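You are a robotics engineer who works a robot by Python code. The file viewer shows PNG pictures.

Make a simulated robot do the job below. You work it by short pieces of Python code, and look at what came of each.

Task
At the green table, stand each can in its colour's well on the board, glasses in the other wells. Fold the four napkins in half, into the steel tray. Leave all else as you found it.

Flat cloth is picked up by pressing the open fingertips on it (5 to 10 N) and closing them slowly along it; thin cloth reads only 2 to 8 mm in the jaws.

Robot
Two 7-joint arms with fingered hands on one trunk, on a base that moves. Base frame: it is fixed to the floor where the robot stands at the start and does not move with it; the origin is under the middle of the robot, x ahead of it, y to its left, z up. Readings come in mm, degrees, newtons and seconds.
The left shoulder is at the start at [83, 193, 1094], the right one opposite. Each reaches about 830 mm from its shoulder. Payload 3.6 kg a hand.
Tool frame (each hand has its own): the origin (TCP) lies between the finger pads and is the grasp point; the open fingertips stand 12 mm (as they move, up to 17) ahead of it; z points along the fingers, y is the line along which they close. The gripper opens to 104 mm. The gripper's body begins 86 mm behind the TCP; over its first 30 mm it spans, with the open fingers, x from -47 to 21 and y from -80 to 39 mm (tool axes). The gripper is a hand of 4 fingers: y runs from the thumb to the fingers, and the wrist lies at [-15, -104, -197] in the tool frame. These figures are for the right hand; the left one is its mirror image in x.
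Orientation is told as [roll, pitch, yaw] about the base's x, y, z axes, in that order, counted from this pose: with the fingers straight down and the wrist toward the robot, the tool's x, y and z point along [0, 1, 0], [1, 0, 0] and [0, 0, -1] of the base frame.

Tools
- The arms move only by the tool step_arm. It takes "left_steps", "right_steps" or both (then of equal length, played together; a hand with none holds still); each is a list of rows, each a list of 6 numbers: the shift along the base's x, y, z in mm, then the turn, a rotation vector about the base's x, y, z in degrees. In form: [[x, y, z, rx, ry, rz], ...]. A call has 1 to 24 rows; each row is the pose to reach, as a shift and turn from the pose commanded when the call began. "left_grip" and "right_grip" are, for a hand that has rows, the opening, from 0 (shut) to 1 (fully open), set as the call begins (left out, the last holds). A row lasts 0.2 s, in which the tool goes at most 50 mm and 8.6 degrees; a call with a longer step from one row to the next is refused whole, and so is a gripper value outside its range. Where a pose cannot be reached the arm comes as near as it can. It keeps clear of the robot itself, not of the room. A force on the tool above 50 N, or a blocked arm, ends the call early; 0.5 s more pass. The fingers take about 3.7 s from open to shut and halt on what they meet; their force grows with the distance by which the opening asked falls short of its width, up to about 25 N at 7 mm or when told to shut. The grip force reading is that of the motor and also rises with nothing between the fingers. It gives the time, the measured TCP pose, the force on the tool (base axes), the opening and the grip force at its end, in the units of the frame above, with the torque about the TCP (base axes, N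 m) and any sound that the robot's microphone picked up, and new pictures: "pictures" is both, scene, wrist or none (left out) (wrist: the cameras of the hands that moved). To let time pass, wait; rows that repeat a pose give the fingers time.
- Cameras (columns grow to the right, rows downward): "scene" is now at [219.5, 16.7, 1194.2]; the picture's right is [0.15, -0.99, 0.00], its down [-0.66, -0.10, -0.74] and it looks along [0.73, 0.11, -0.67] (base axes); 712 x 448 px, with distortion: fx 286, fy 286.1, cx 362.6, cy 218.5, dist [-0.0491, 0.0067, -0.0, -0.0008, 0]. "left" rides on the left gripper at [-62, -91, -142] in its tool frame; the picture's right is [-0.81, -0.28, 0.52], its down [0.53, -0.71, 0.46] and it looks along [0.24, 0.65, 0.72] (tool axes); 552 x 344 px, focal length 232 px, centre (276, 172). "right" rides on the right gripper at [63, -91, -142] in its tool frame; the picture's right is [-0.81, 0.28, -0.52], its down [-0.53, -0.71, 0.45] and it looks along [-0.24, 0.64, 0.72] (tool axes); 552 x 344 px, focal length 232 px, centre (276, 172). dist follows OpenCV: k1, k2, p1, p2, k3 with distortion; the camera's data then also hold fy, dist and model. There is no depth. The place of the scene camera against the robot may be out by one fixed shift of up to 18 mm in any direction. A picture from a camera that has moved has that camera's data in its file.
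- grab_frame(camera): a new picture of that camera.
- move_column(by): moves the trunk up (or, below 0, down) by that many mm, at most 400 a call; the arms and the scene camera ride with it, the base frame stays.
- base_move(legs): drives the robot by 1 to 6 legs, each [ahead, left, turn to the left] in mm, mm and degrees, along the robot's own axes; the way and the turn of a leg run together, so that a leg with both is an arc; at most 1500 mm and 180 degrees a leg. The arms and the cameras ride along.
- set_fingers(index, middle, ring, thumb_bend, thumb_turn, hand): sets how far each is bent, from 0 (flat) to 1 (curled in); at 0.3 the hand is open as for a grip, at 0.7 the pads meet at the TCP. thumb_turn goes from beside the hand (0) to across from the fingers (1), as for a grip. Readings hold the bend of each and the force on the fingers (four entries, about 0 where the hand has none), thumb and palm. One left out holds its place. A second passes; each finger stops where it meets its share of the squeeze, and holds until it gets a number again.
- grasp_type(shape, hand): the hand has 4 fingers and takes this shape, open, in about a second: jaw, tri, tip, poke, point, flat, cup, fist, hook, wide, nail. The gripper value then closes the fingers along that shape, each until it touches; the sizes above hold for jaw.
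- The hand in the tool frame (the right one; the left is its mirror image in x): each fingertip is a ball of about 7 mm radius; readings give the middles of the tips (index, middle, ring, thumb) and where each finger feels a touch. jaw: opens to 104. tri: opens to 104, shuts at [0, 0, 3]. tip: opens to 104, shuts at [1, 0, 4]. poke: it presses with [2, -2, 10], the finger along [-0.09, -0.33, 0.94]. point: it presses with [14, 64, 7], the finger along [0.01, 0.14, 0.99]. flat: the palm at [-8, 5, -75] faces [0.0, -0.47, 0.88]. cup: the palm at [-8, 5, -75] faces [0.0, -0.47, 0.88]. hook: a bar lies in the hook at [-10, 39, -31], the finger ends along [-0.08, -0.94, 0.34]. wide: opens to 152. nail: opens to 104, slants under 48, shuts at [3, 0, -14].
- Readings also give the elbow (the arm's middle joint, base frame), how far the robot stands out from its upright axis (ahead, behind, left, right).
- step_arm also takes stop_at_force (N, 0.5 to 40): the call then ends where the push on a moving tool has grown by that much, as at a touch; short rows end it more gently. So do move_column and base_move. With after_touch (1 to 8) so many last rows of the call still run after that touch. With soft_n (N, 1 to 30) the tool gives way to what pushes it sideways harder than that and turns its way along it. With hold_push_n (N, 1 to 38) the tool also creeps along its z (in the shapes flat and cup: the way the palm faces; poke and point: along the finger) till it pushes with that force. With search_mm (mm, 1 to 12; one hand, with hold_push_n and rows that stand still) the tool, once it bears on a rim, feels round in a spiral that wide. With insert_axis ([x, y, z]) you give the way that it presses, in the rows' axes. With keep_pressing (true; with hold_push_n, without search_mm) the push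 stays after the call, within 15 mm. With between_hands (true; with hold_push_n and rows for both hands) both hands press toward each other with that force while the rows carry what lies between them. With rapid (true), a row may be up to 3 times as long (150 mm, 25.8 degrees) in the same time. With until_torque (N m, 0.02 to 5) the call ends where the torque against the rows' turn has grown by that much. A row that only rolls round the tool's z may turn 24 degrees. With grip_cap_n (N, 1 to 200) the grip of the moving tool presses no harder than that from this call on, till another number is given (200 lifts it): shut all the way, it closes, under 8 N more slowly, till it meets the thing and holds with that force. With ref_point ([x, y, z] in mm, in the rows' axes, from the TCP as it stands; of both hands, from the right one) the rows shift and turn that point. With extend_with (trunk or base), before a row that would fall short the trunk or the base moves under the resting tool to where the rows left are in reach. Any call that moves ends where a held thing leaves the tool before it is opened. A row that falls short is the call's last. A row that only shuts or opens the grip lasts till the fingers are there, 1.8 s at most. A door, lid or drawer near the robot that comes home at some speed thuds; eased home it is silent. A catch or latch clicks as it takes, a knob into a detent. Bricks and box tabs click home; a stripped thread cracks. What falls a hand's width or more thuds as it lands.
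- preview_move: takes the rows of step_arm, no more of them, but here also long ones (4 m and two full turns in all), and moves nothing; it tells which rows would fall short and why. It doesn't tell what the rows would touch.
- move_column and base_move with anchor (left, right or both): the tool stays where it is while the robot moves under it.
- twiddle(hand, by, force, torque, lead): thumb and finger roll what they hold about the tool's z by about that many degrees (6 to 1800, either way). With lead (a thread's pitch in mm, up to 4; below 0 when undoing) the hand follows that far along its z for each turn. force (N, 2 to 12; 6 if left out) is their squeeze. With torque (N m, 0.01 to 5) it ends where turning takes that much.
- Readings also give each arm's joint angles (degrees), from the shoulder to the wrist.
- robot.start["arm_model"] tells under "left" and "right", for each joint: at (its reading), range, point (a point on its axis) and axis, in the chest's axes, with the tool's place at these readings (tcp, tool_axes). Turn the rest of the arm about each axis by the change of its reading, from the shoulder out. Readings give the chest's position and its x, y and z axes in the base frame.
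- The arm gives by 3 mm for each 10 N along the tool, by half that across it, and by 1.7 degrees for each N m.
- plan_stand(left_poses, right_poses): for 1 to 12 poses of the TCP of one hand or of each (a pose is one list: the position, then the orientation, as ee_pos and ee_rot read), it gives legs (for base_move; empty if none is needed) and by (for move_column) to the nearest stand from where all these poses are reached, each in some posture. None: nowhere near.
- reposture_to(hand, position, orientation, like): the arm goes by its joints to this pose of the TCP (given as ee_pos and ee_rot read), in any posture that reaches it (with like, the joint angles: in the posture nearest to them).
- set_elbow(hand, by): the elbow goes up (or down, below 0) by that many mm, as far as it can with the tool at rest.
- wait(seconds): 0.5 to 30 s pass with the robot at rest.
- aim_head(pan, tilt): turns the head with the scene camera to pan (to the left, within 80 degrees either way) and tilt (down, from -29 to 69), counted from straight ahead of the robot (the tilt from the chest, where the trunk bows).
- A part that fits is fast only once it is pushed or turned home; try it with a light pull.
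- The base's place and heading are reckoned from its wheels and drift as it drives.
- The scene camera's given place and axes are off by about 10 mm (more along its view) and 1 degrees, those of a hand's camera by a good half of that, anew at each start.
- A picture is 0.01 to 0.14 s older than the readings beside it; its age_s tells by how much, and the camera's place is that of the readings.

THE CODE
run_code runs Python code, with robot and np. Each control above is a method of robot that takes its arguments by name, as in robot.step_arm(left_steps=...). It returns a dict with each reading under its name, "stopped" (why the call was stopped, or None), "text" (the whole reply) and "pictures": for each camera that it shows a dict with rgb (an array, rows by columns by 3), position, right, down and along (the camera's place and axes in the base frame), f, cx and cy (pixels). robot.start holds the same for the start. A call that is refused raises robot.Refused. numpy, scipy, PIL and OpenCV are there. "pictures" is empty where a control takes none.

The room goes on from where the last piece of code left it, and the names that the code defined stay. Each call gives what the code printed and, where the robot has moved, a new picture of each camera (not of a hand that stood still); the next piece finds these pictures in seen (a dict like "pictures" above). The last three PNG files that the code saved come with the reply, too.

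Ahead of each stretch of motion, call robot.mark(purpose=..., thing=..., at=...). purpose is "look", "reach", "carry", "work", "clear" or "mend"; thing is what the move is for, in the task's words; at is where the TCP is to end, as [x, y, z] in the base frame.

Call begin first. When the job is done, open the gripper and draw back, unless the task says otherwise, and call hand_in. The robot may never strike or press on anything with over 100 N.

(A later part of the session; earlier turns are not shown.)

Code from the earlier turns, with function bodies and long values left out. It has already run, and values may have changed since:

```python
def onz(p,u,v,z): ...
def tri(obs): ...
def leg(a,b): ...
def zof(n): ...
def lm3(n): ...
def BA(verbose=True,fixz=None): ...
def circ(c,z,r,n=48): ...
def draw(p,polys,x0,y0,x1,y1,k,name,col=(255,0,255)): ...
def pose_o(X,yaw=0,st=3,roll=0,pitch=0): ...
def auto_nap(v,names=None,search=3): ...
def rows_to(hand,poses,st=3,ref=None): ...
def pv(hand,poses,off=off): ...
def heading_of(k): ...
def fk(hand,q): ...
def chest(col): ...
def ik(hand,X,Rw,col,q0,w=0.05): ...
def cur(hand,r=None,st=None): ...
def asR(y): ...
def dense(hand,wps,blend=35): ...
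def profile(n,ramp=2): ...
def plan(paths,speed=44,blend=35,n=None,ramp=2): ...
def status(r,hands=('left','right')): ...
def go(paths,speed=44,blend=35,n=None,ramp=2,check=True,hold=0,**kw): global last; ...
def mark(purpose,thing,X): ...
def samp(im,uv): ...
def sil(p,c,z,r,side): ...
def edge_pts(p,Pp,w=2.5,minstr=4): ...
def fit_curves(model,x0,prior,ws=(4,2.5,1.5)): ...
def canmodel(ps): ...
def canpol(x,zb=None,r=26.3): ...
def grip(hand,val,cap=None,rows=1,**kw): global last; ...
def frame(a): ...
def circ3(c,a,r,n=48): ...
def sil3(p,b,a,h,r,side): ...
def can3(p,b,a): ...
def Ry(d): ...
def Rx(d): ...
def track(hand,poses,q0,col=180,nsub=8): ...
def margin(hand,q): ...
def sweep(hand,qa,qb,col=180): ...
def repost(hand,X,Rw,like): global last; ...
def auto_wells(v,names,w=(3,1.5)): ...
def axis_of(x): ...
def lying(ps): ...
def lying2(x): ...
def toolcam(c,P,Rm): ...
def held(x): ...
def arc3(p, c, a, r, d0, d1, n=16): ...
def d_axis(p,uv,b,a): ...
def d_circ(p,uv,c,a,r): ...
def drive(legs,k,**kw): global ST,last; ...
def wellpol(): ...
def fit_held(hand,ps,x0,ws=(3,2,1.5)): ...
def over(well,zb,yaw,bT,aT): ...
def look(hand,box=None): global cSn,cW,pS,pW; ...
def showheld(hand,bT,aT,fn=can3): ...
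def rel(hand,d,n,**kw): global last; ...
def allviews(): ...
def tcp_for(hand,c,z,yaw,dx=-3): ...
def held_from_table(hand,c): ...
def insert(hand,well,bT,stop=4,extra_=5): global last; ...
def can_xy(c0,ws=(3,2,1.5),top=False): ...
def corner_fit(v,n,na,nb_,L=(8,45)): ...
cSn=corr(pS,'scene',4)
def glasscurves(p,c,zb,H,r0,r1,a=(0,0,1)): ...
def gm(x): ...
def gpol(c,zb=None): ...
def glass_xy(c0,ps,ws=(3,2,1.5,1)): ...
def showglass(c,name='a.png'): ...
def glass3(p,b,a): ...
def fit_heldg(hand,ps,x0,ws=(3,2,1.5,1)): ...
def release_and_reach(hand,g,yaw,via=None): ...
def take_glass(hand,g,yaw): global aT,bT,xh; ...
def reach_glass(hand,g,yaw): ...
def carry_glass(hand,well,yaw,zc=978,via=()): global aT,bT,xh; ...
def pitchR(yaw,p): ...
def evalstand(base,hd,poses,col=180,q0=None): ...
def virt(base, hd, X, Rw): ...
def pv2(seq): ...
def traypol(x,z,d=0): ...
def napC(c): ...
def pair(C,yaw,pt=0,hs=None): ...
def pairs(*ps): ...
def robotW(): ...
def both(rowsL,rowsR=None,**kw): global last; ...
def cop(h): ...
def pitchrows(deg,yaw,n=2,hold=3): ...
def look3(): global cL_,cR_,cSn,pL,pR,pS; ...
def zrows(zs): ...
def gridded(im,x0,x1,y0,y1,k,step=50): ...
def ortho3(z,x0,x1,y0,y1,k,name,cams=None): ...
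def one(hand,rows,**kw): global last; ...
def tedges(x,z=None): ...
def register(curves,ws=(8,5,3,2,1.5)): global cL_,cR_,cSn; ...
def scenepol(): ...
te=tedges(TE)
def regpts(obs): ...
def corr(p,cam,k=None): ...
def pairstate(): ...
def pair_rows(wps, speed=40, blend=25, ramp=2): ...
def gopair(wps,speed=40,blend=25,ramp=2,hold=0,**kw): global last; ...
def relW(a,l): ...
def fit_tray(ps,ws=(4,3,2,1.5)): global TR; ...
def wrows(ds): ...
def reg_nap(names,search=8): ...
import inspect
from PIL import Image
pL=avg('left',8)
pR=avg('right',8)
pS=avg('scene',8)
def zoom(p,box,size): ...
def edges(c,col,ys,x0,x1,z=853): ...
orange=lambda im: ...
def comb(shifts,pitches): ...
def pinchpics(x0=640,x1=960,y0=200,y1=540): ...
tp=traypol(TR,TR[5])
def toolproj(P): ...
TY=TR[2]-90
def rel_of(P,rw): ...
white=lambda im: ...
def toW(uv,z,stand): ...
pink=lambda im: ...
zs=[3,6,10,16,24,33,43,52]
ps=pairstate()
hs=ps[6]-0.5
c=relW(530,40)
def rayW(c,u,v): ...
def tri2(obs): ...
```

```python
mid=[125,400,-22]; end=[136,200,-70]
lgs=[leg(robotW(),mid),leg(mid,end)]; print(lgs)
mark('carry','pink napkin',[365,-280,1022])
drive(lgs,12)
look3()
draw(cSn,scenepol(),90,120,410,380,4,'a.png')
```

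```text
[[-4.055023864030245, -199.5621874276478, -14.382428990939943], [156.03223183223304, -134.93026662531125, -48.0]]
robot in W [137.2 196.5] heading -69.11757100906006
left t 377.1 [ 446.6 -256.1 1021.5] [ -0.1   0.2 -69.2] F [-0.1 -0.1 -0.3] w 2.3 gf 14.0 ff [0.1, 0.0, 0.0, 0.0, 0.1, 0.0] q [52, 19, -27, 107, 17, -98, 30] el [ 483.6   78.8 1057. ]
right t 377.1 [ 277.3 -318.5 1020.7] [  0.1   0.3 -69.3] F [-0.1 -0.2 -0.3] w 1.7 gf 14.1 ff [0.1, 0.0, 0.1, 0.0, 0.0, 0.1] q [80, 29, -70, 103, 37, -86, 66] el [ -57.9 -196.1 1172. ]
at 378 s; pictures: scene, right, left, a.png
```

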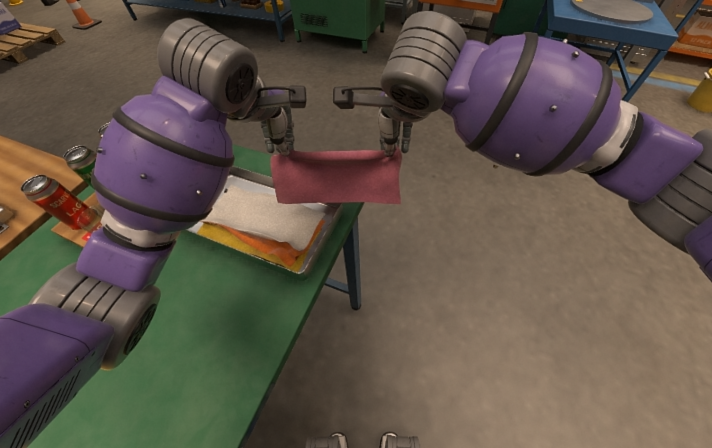

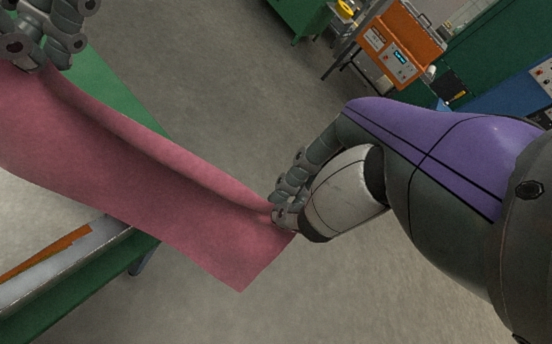

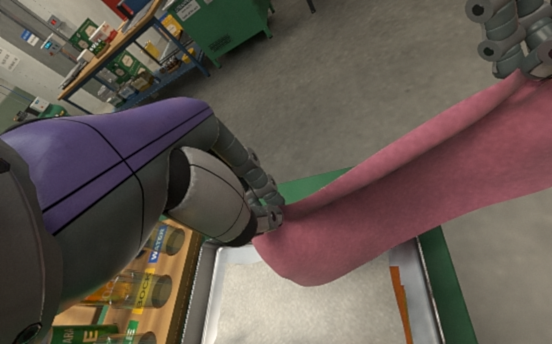

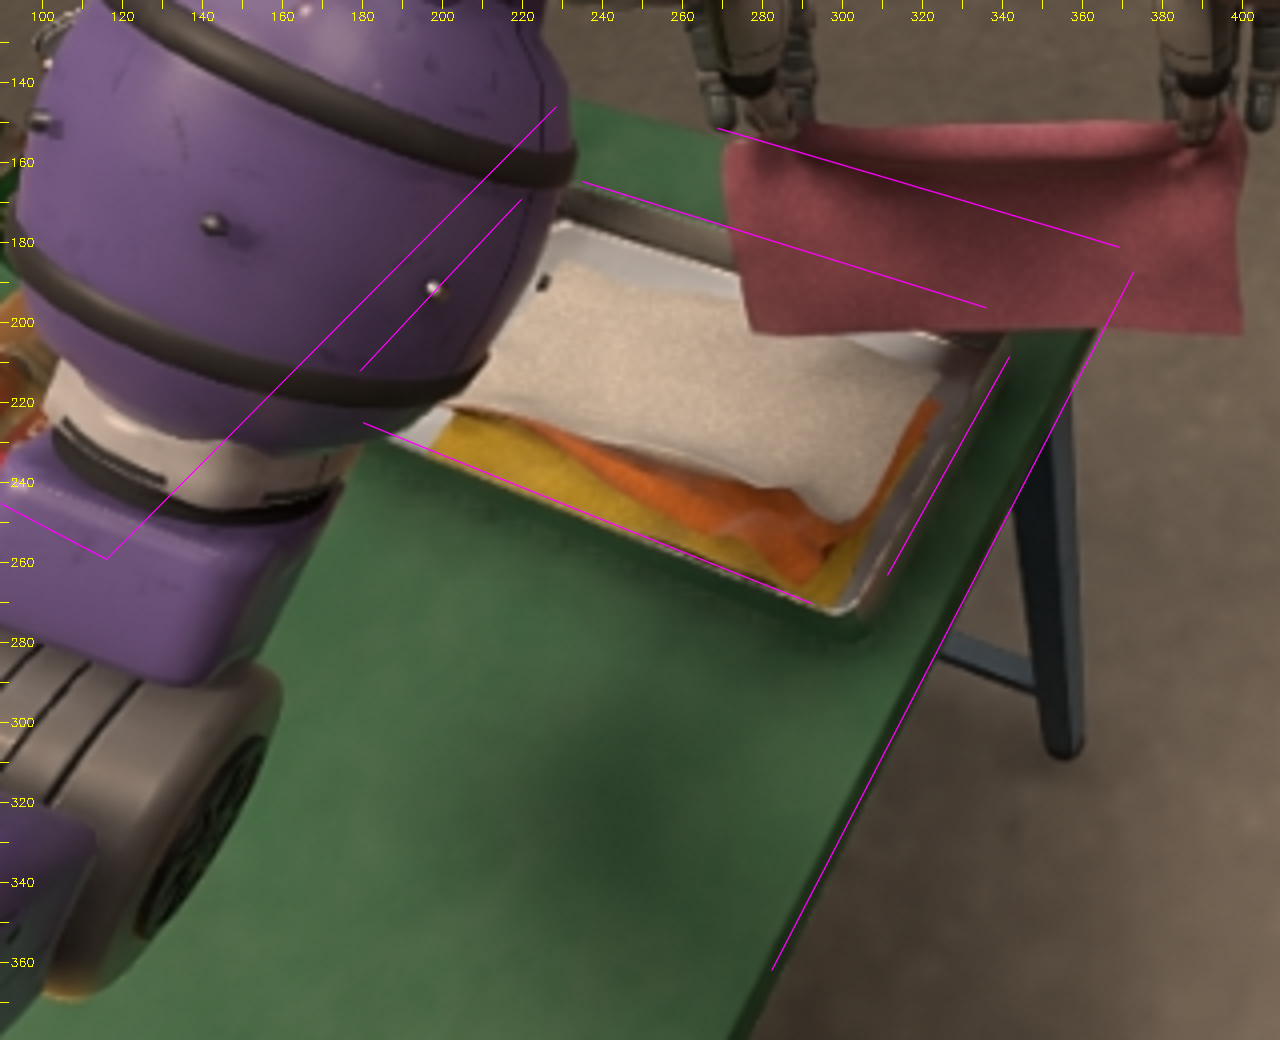

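```python
register([('scene',tp[0][:18]),('scene',te[0][6:]),('scene',tp[3][:]),('scene',tp[1][15:])],ws=(4,3,2,1.5))
print(robotW())
ps=pairstate(); print(ps); hs=ps[6]-0.3
mark('carry','pink napkin',[504,-166,892])
r=gopair([[465,-342,1015,TY+6,7,0,hs],[501,-347,988,TY,10,0,hs],[502,-330,958,TY,12,0,hs],[503,-290,947,TY,15,0,hs],[503,-243,931,TY,18,0,hs],[503,-200,912,TY,19,0,hs]],speed=22,blend=18)
look3()
ortho3(872,330,690,-340,-60,1.3,'a.png')
```

```text
stand shift [-1.1  1.6 -0.8] 0.29
[np.float64(136.085366861001), np.float64(198.15852837386424), np.float64(-69.89389222166905)]
[ 354.3 -288.7 1021.1  -70.6   -0.2    0.4   90.2]
left t 382.2 [ 592.9 -203.1  912. ] [  0.  -19.  -91.4] F [-0.2  0.8 -0.9] w 2.3 gf 13.7 ff [0.1, 0.0, 0.0, 0.1, 0.0, 0.1] q [24, 38, -5, 95, 56, -45, -20] el [ 529.7  236.5 1041. ]
right t 382.2 [ 412.9 -198.8  911.5] [  0.  -19.1 -91.3] F [-0.  -0.1 -0.3] w 1.7 gf 14.4 ff [0.0, 0.0, 0.0, 0.1, 0.0, 0.0] q [70, -9, -94, 78, 3, -104, 106] el [ 124.8 -107.2 1107. ]
pair [ 502.9 -200.9  911.8  -91.4   19.     0.2   90.1]
at 382 s; pictures: scene, right, left, a.png
```

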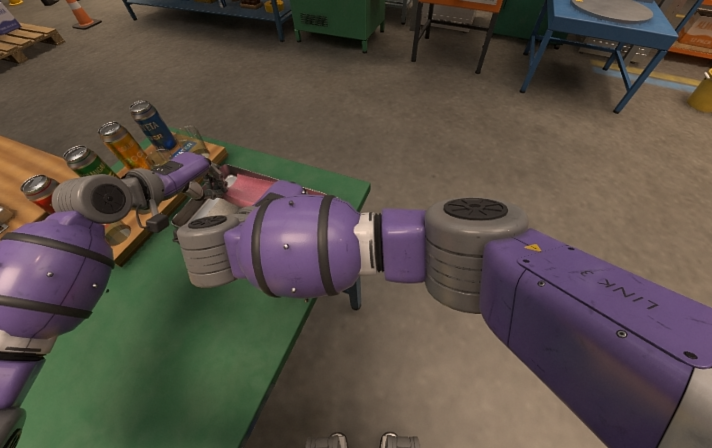

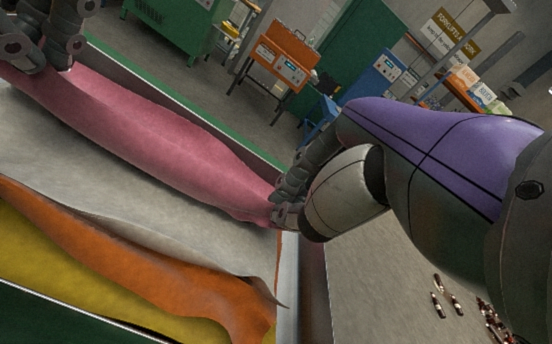

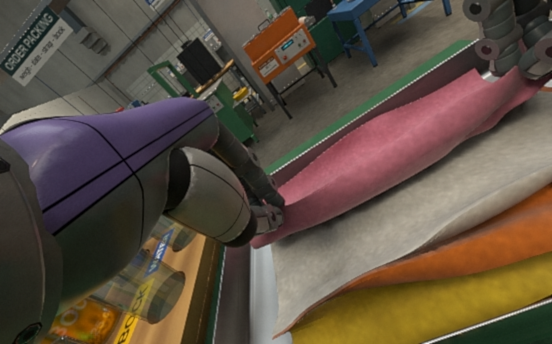

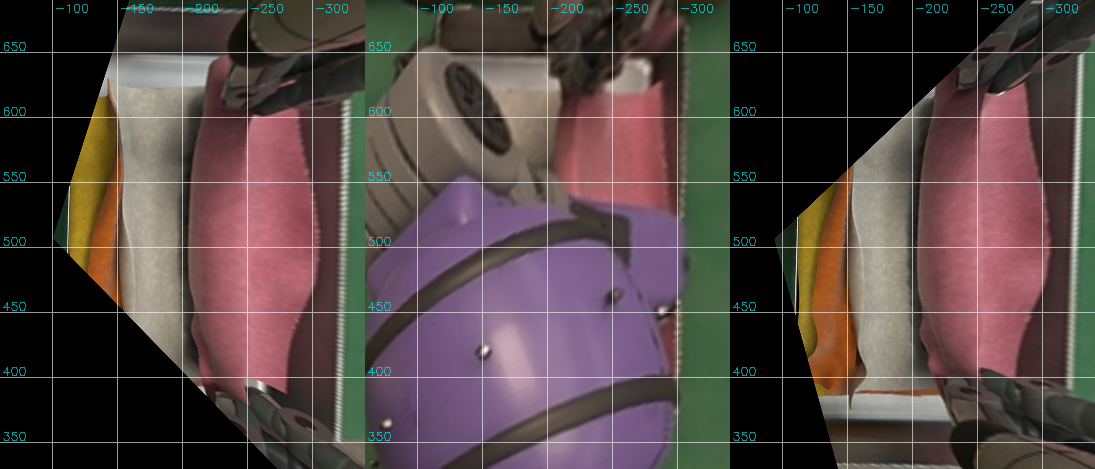

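```python
r=gopair([[503,-172,902,TY,20,0,hs],[503,-155,895,TY,20,0,hs]],speed=12,blend=8)
look3()
ortho3(872,330,690,-340,-60,1.3,'a.png')
```

```text
left t 383.8 [ 592.2 -156.7  894.6] [ -0.1 -20.1 -91.3] F [-0.2  1.  -0.8] w 2.3 gf 13.9 ff [0.0, 0.1, 0.0, 0.0, 0.0, 0.1] q [12, 41, 0, 100, 60, -40, -23] el [ 526.2  285.4 1043. ]
right t 383.8 [ 413.5 -152.7  895.6] [ -0.2 -20.1 -91.2] F [-0.2  0.1 -0.4] w 1.7 gf 14.5 ff [0.0, 0.0, 0.1, 0.1, 0.0, 0.1] q [62, -12, -93, 78, -7, -108, 104] el [ 127.5  -72.6 1075. ]
pair [ 502.9 -154.7  895.1  -91.3   20.1   -0.5   89.4]
at 384 s; pictures: scene, right, left, a.png
```

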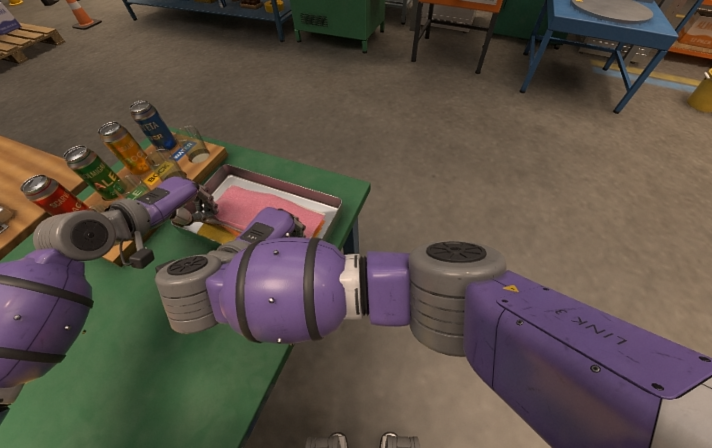

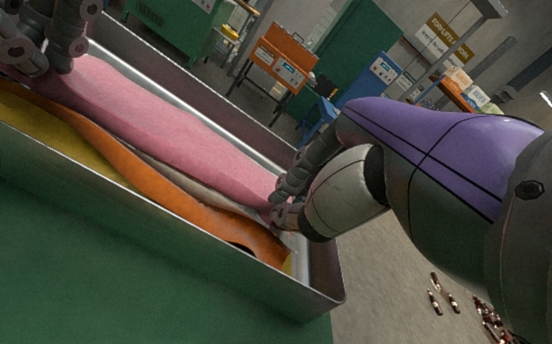

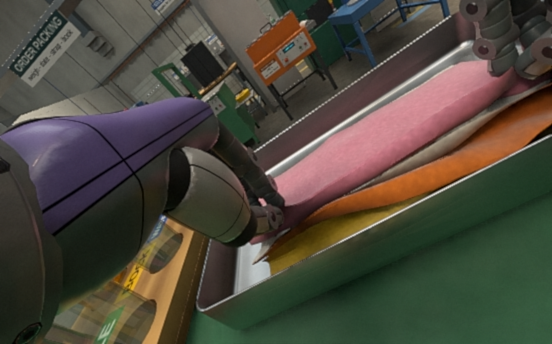

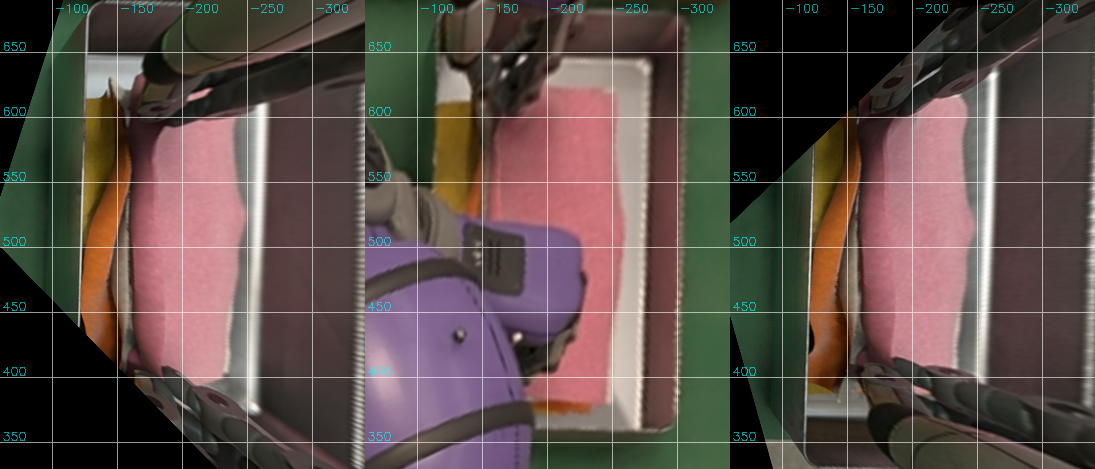

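```python
mark('clear','pink napkin',[503,-135,943])
d=[[0,2,1],[0,4,4],[0,8,9],[0,12,17],[0,17,30],[0,20,48]]
r=both(wrows([np.array(x,float) for x in d]),left_grip=0.26,right_grip=0.26,grip_cap_n=200)
look3()
ortho3(874,330,690,-340,-60,1.3,'a.png')
Image.fromarray(zoom(pL,(200,20,552,344),(1232,1134))).save('b.png')
Image.fromarray(zoom(pR,(0,20,352,344),(1232,1134))).save('c.png')
```

```text
left t 385.5 [ 592.1 -136.5  942.7] [ -0.1 -20.  -91.3] F [-0.1  1.1 -1. ] w 25.4 gf 0.1 ff [0.0, 0.0, 0.0, 0.0, 0.0, 0.0] q [8, 45, 6, 109, 61, -45, -17] el [ 538.7  306.8 1060. ]
right t 385.5 [ 413.4 -132.1  943.8] [  0.1 -19.8 -91.6] F [ 0.1  0.3 -0.6] w 26.1 gf 0.1 ff [0.0, 0.0, 0.1, 0.0, 0.0, 0.0] q [56, -13, -83, 86, -19, -115, 92] el [ 127.9  -49.8 1058. ]
left [[-6.2, 21.1, 4.1], [11.4, 21.2, 4.1], [27.8, 20.7, -0.2], [0.0, -22.3, 3.1]]
right [[6.1, 21.1, 4.1], [-10.6, 20.4, 4.8], [-28.3, 21.8, 0.6], [0.0, -21.4, 3.4]]
at 385 s; pictures: scene, right, left, a.png, b.png, c.png
```

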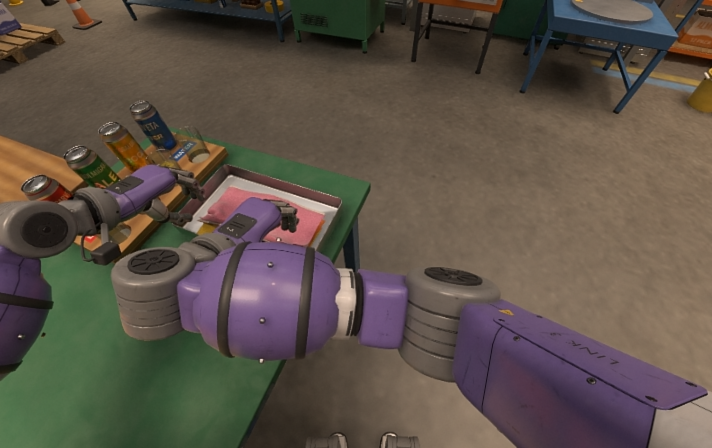

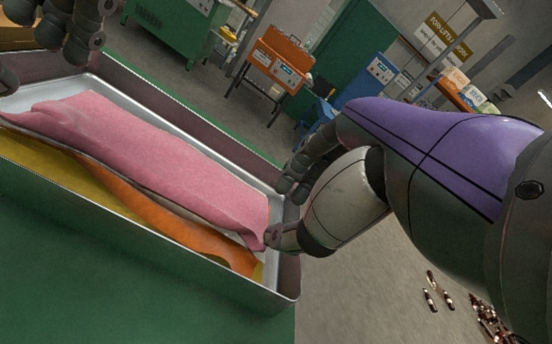

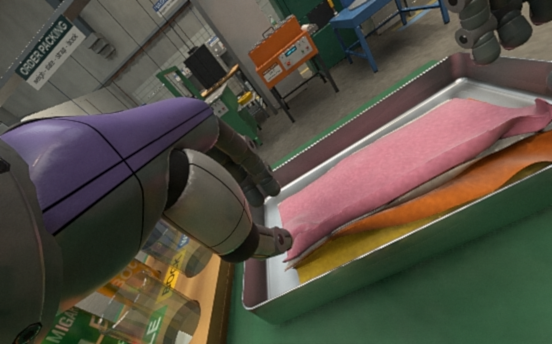

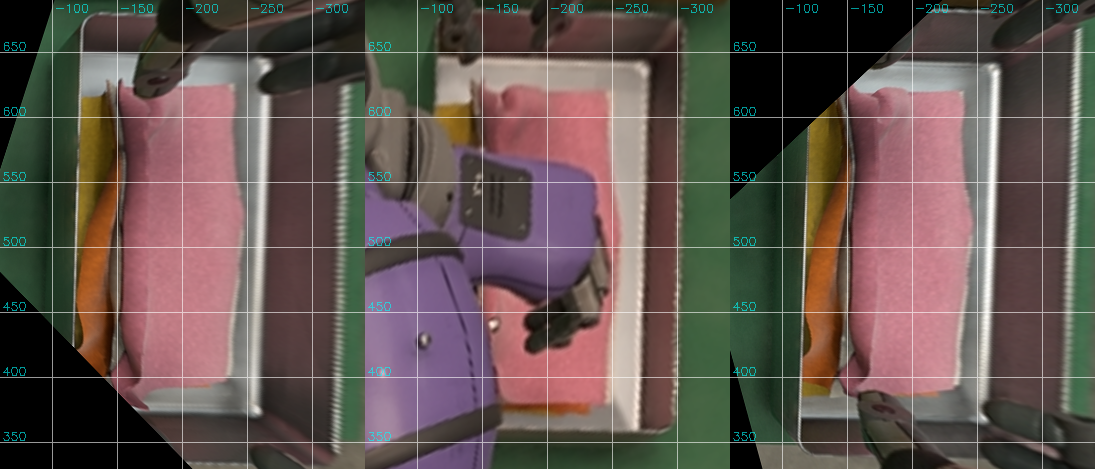

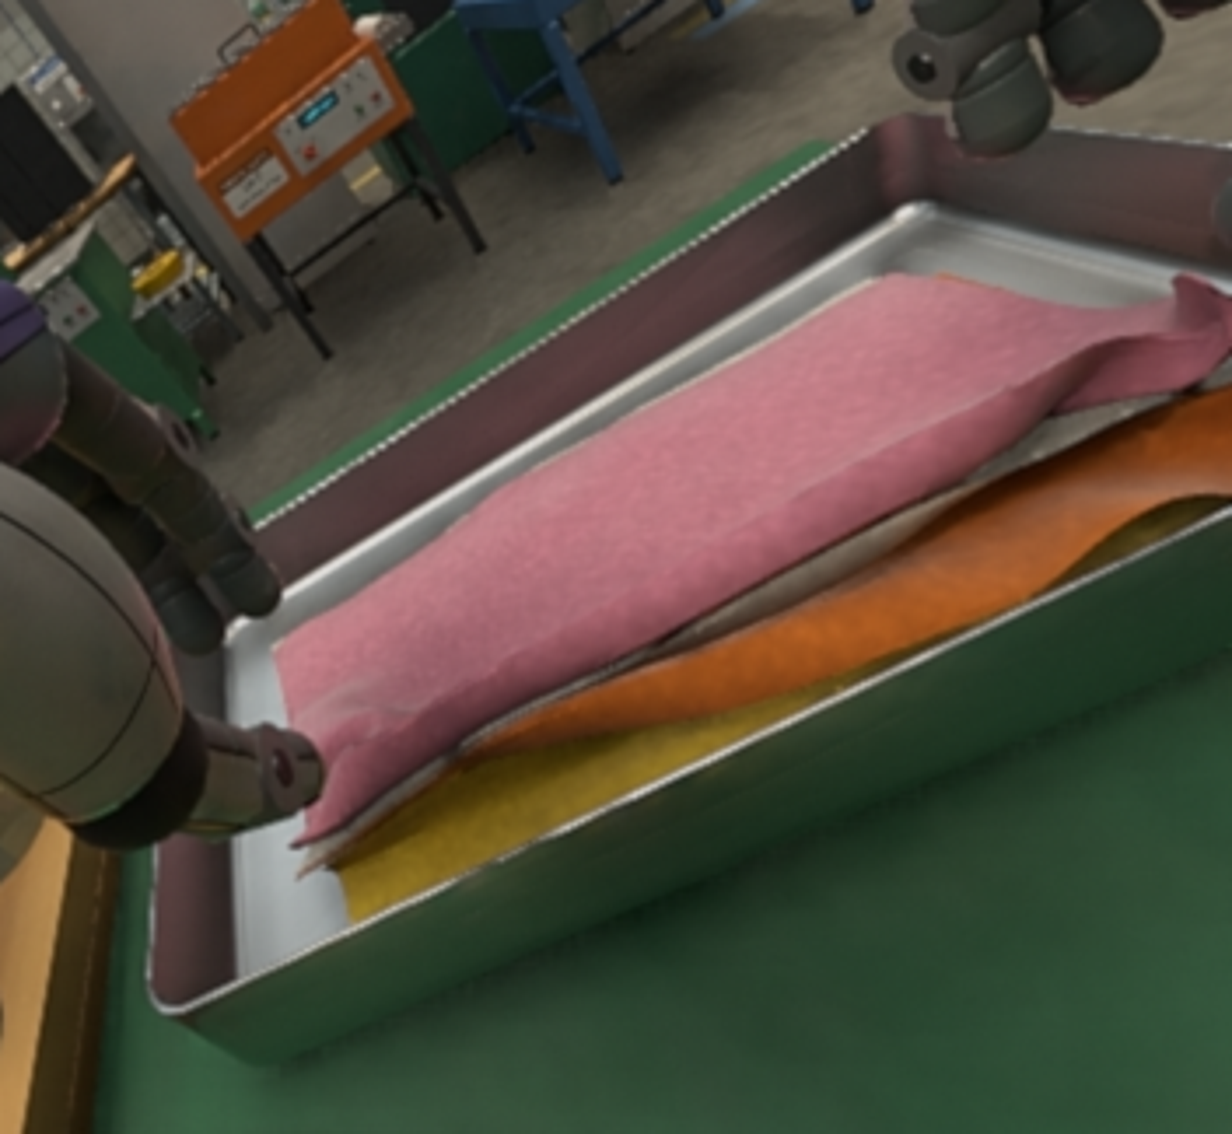

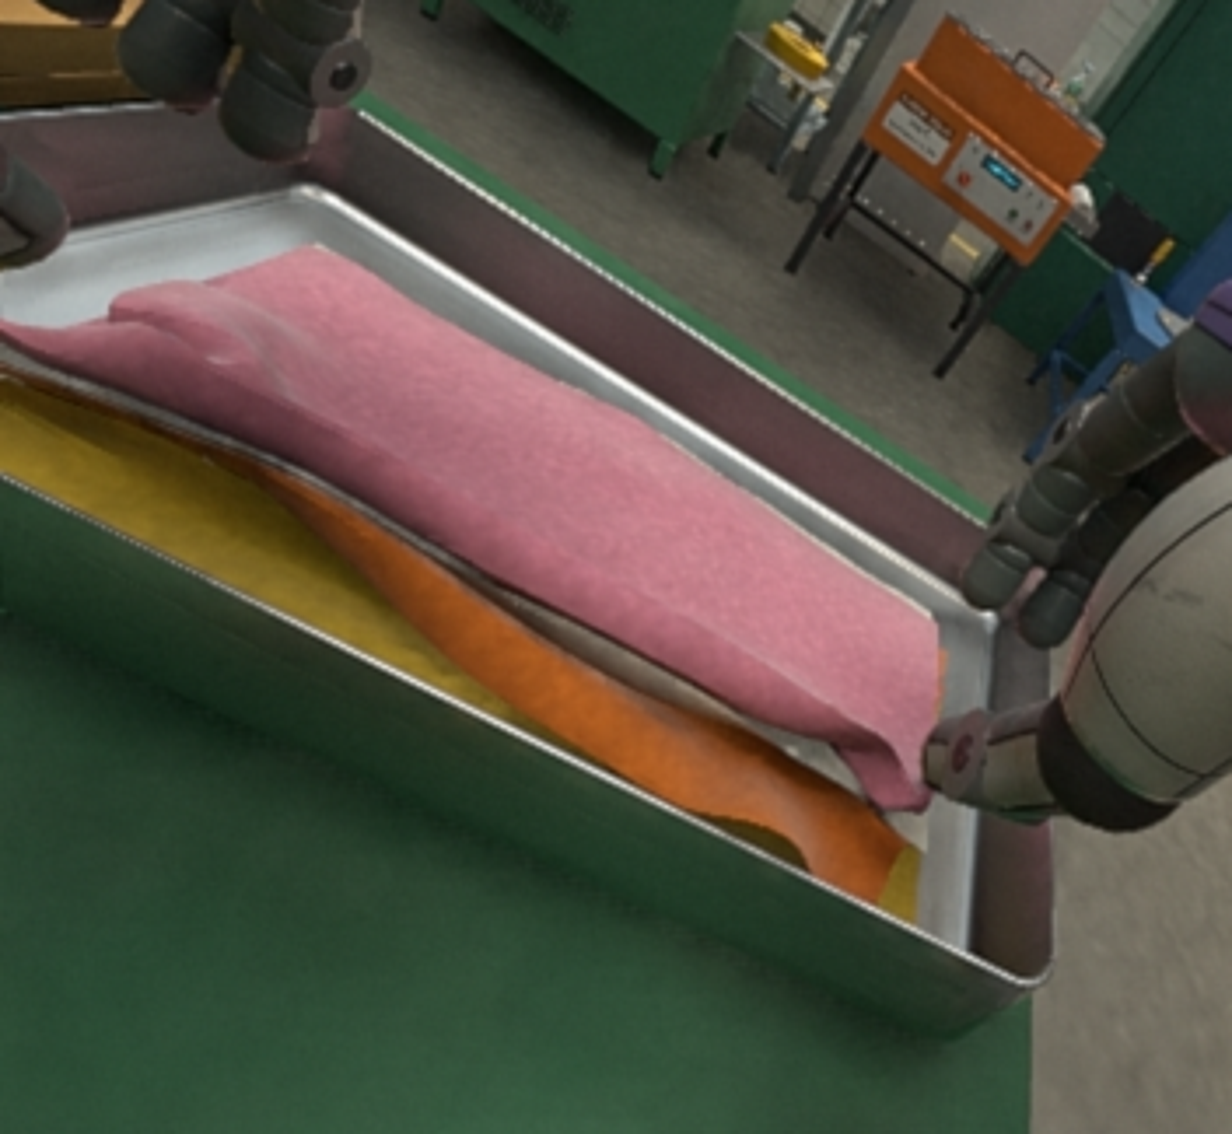

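```python
hd=robotW()[2]; c=relW(480,-30)
mark('clear','napkins in the tray',[c[0],c[1],1010])
r=gopair([[480,-145,975,TY+5,13,0,92],[c[0],c[1],1010,hd,0,0,110]],speed=40,blend=25,left_grip=1.0,right_grip=1.0)
look3()
Image.fromarray(zoom(pS,(0,80,400,320),(1600,960))).save('a.png')
Image.fromarray(zoom(pL,(0,100,552,344),(1656,732))).save('b.png')
ortho3(874,330,690,-340,-60,1.3,'c.png')
```

```text
left t 388.1 [ 376.3 -225.4 1010.1] [  0.1  -0.2 -70. ] F [ 0.   0.  -0.1] w 104.0 gf 0.0 ff [0.0, 0.0, 0.0, 0.0, 0.0, 0.1] q [45, 14, -31, 117, 9, -104, 35] el [ 447.9   87.4 1031.1]
right t 388.1 [ 169.  -301.2 1009.6] [  0.   -0.2 -69.7] F [ 0.2  0.  -0.3] w 95.7 gf 0.1 ff [0.0, 0.0, 0.1, 0.0, 0.0, 0.0] q [58, 41, -48, 120, 32, -91, 54] el [-147.7 -138.4 1114. ]
pair [ 272.6 -263.3 1009.9  -69.9    0.2    0.2  110.3]
at 391 s; pictures: scene, right, left, a.png, b.png, c.png
```

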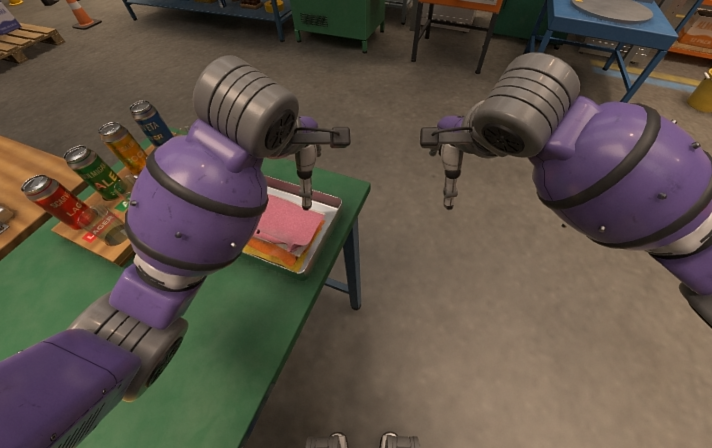

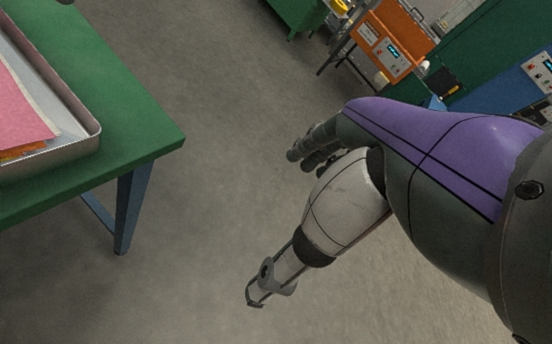

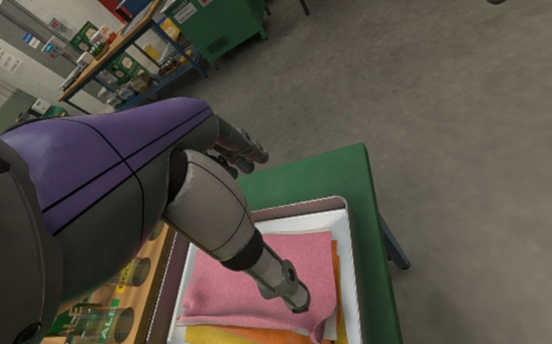

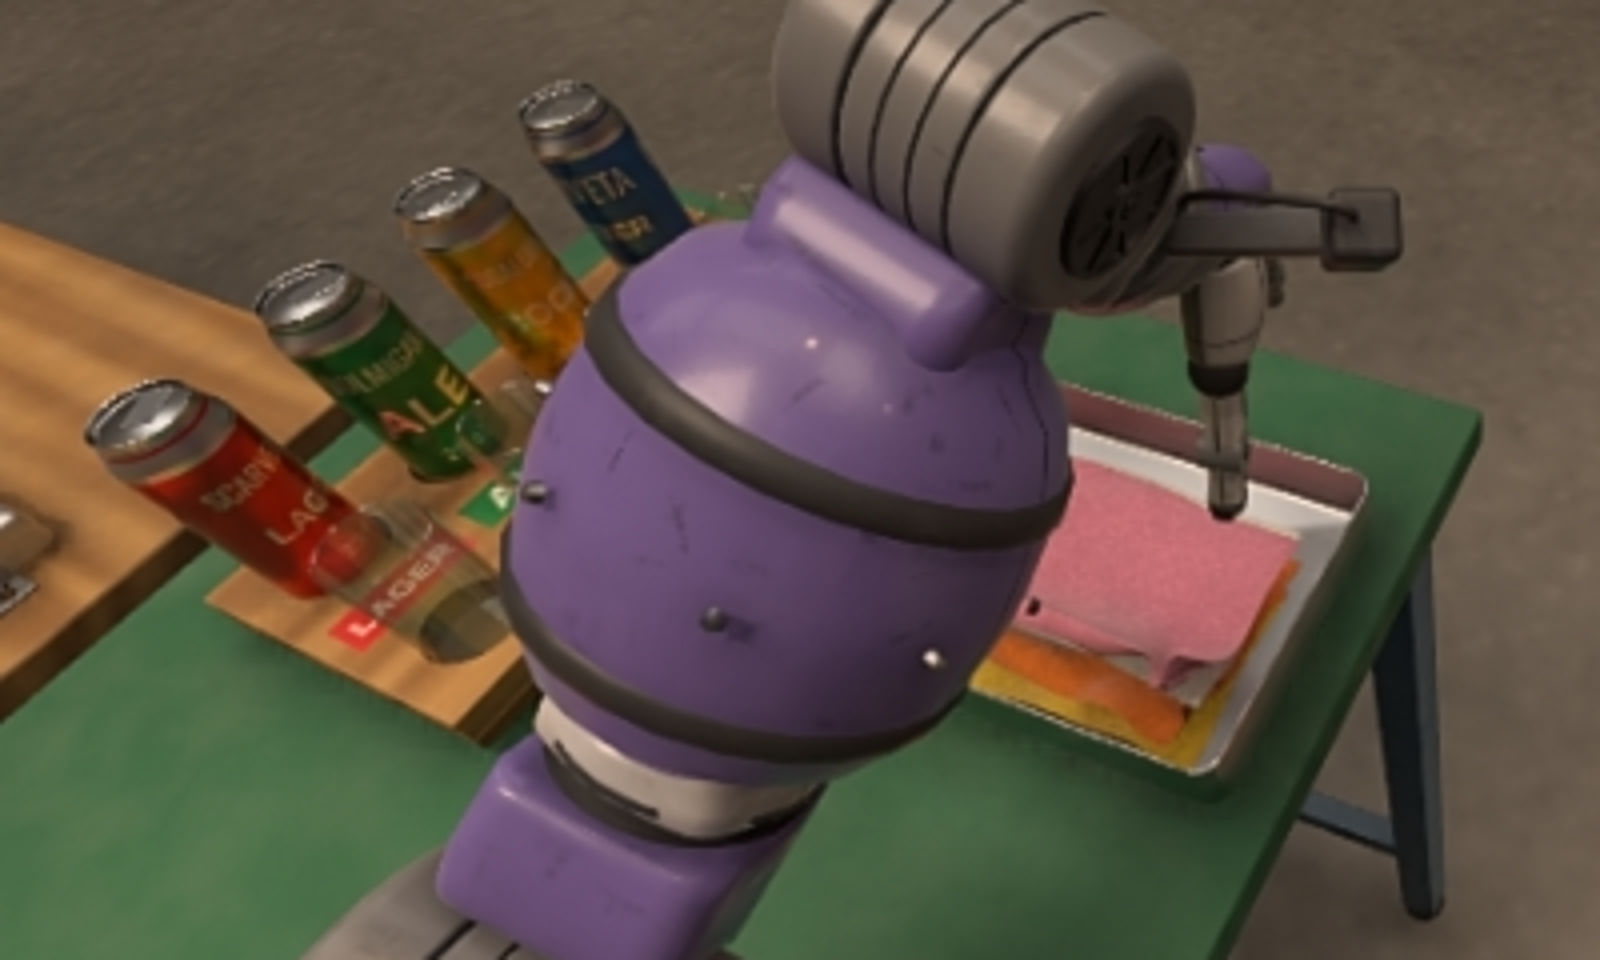

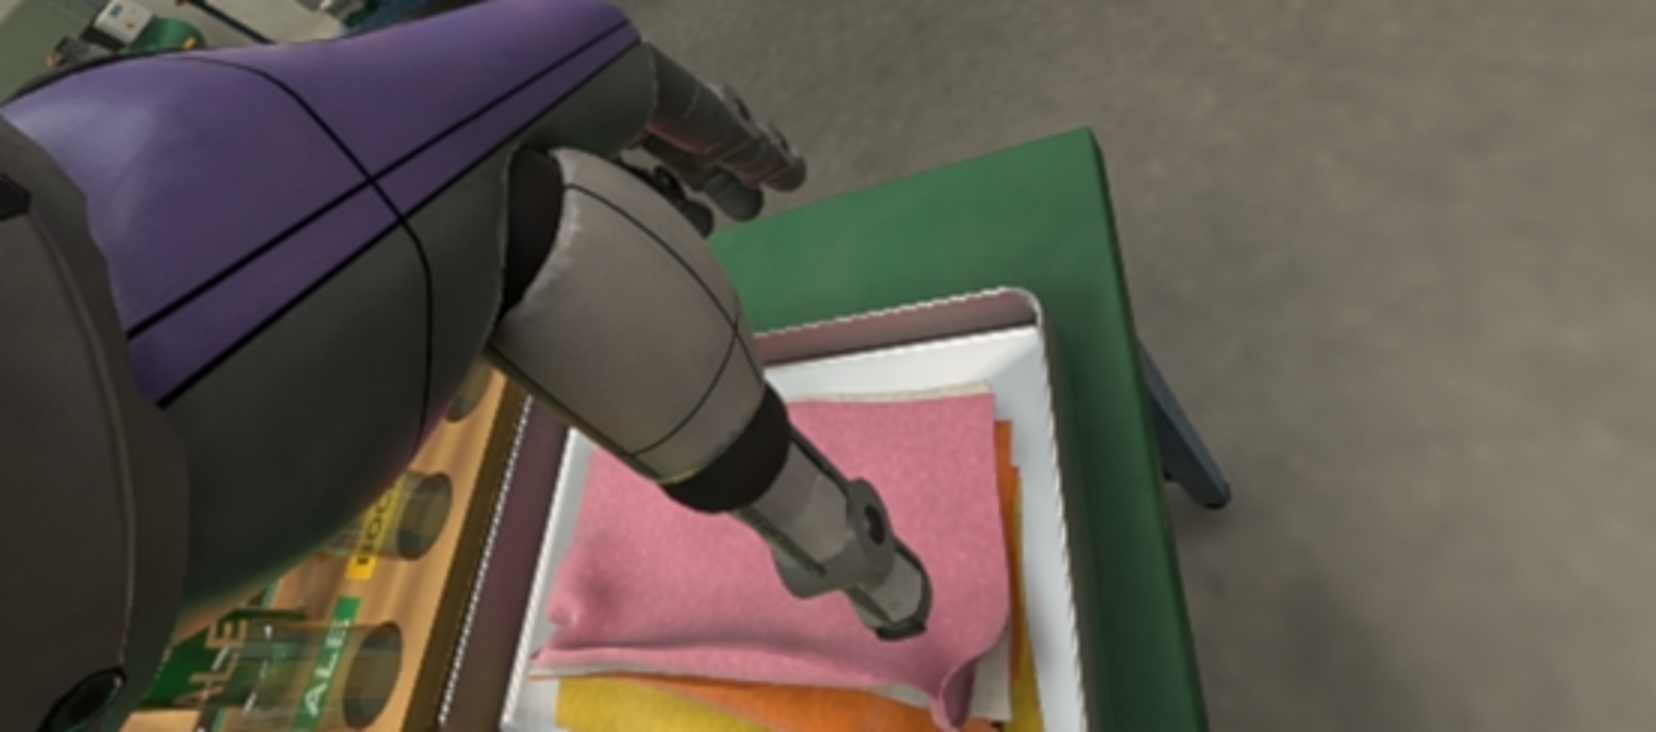

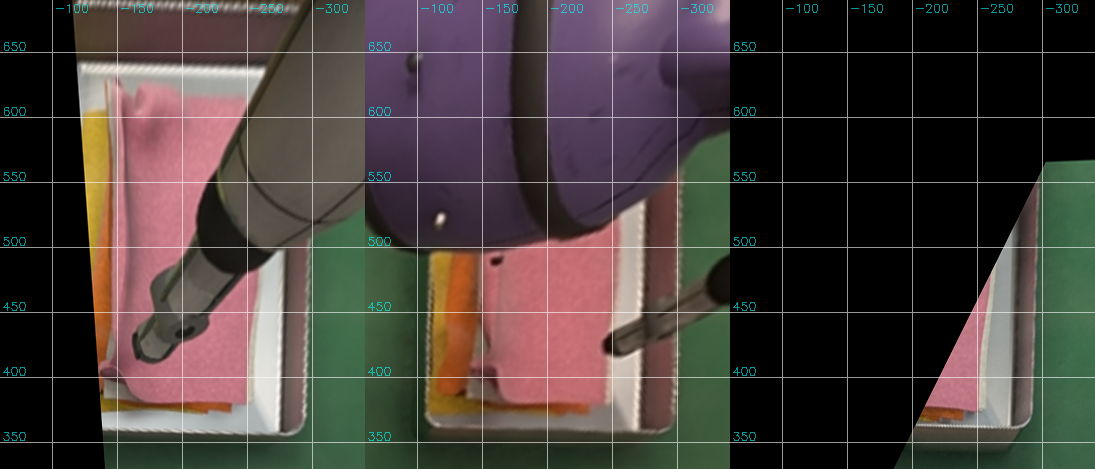

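```python
before=np.array(pL['rgb'],float)
r=robot.wait(seconds=2); last=r
look3()
d=np.abs(np.array(pL['rgb'],float)-before).mean(2)
print('change over tray',d[200:344,170:360].mean().round(2),'background',d[20:120,380:540].mean().round(2))
draw(cSn,scenepol(),0,80,400,330,4,'a.png')
print([l for l in r['text'].split('\n') if any(k in l for k in ('width','sound','ft_force'))])
```

```text
change over tray 3.92 background 3.47
['left_ft_force: [0.0, 0.1, -0.1]', 'left_gripper_width: 104.0', 'right_ft_force: [-0.1, 0.0, -0.1]', 'right_gripper_width: 95.7']
at 398 s; pictures: scene, a.png
```

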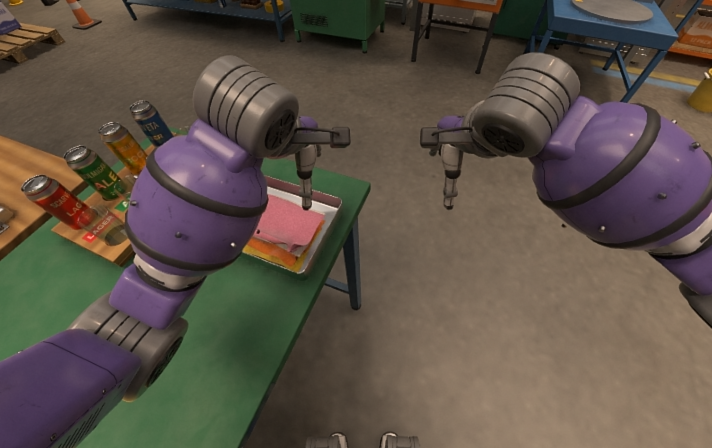

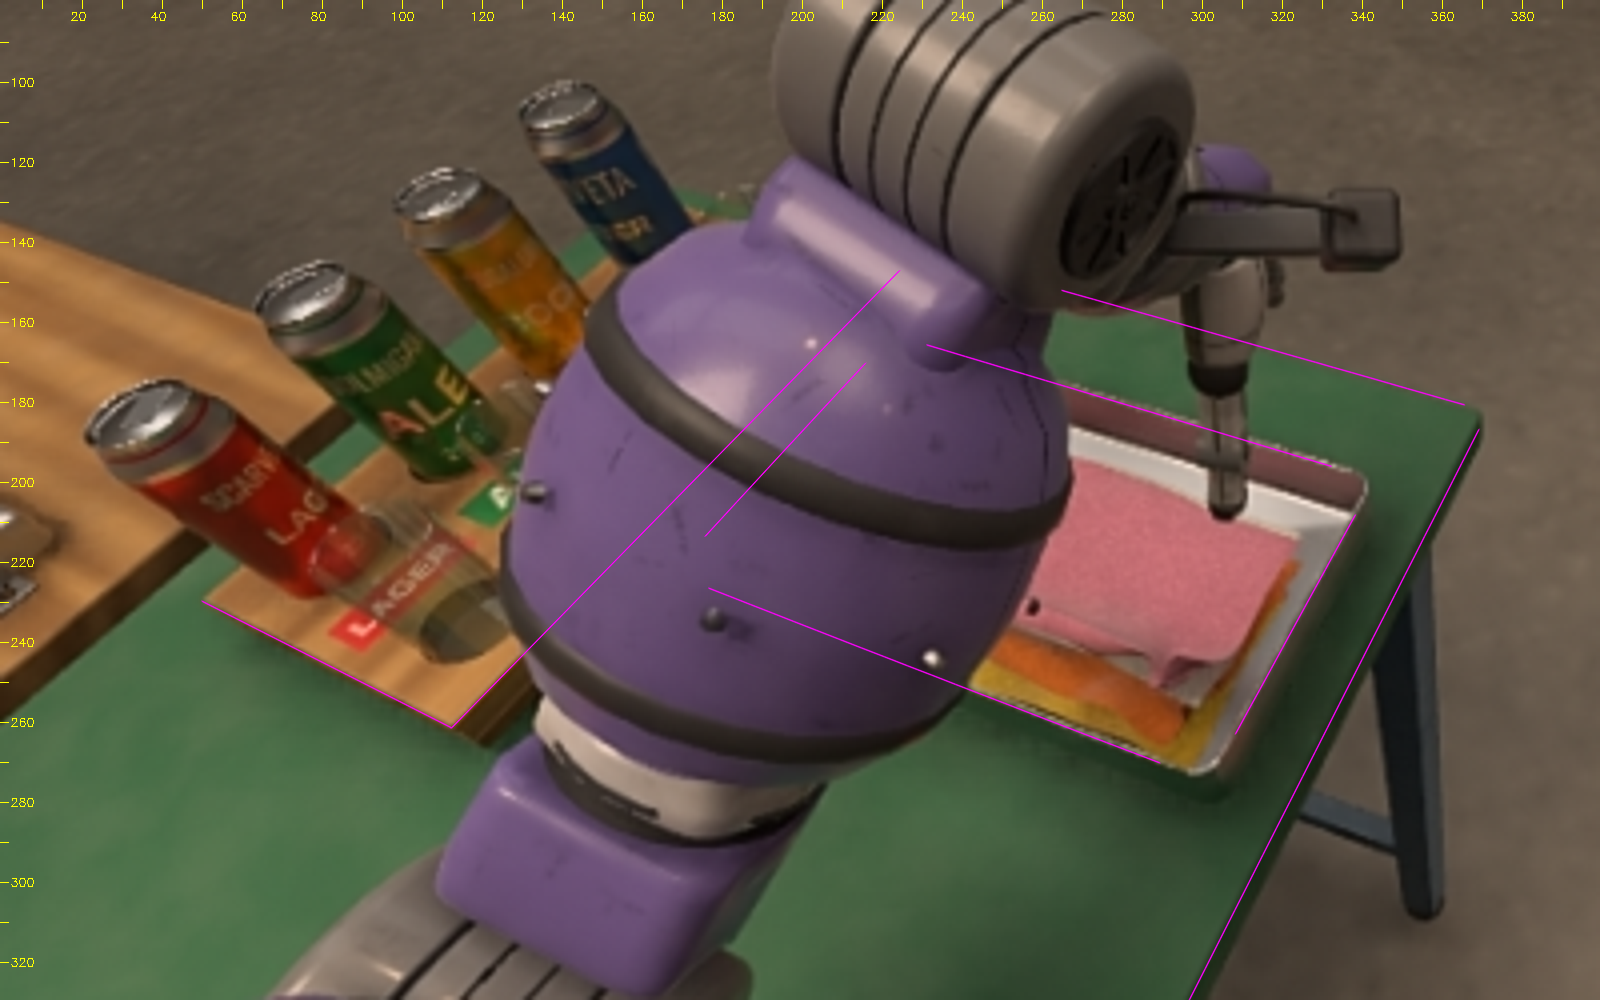

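Request:
hand_in()

```text
Handed in.
```

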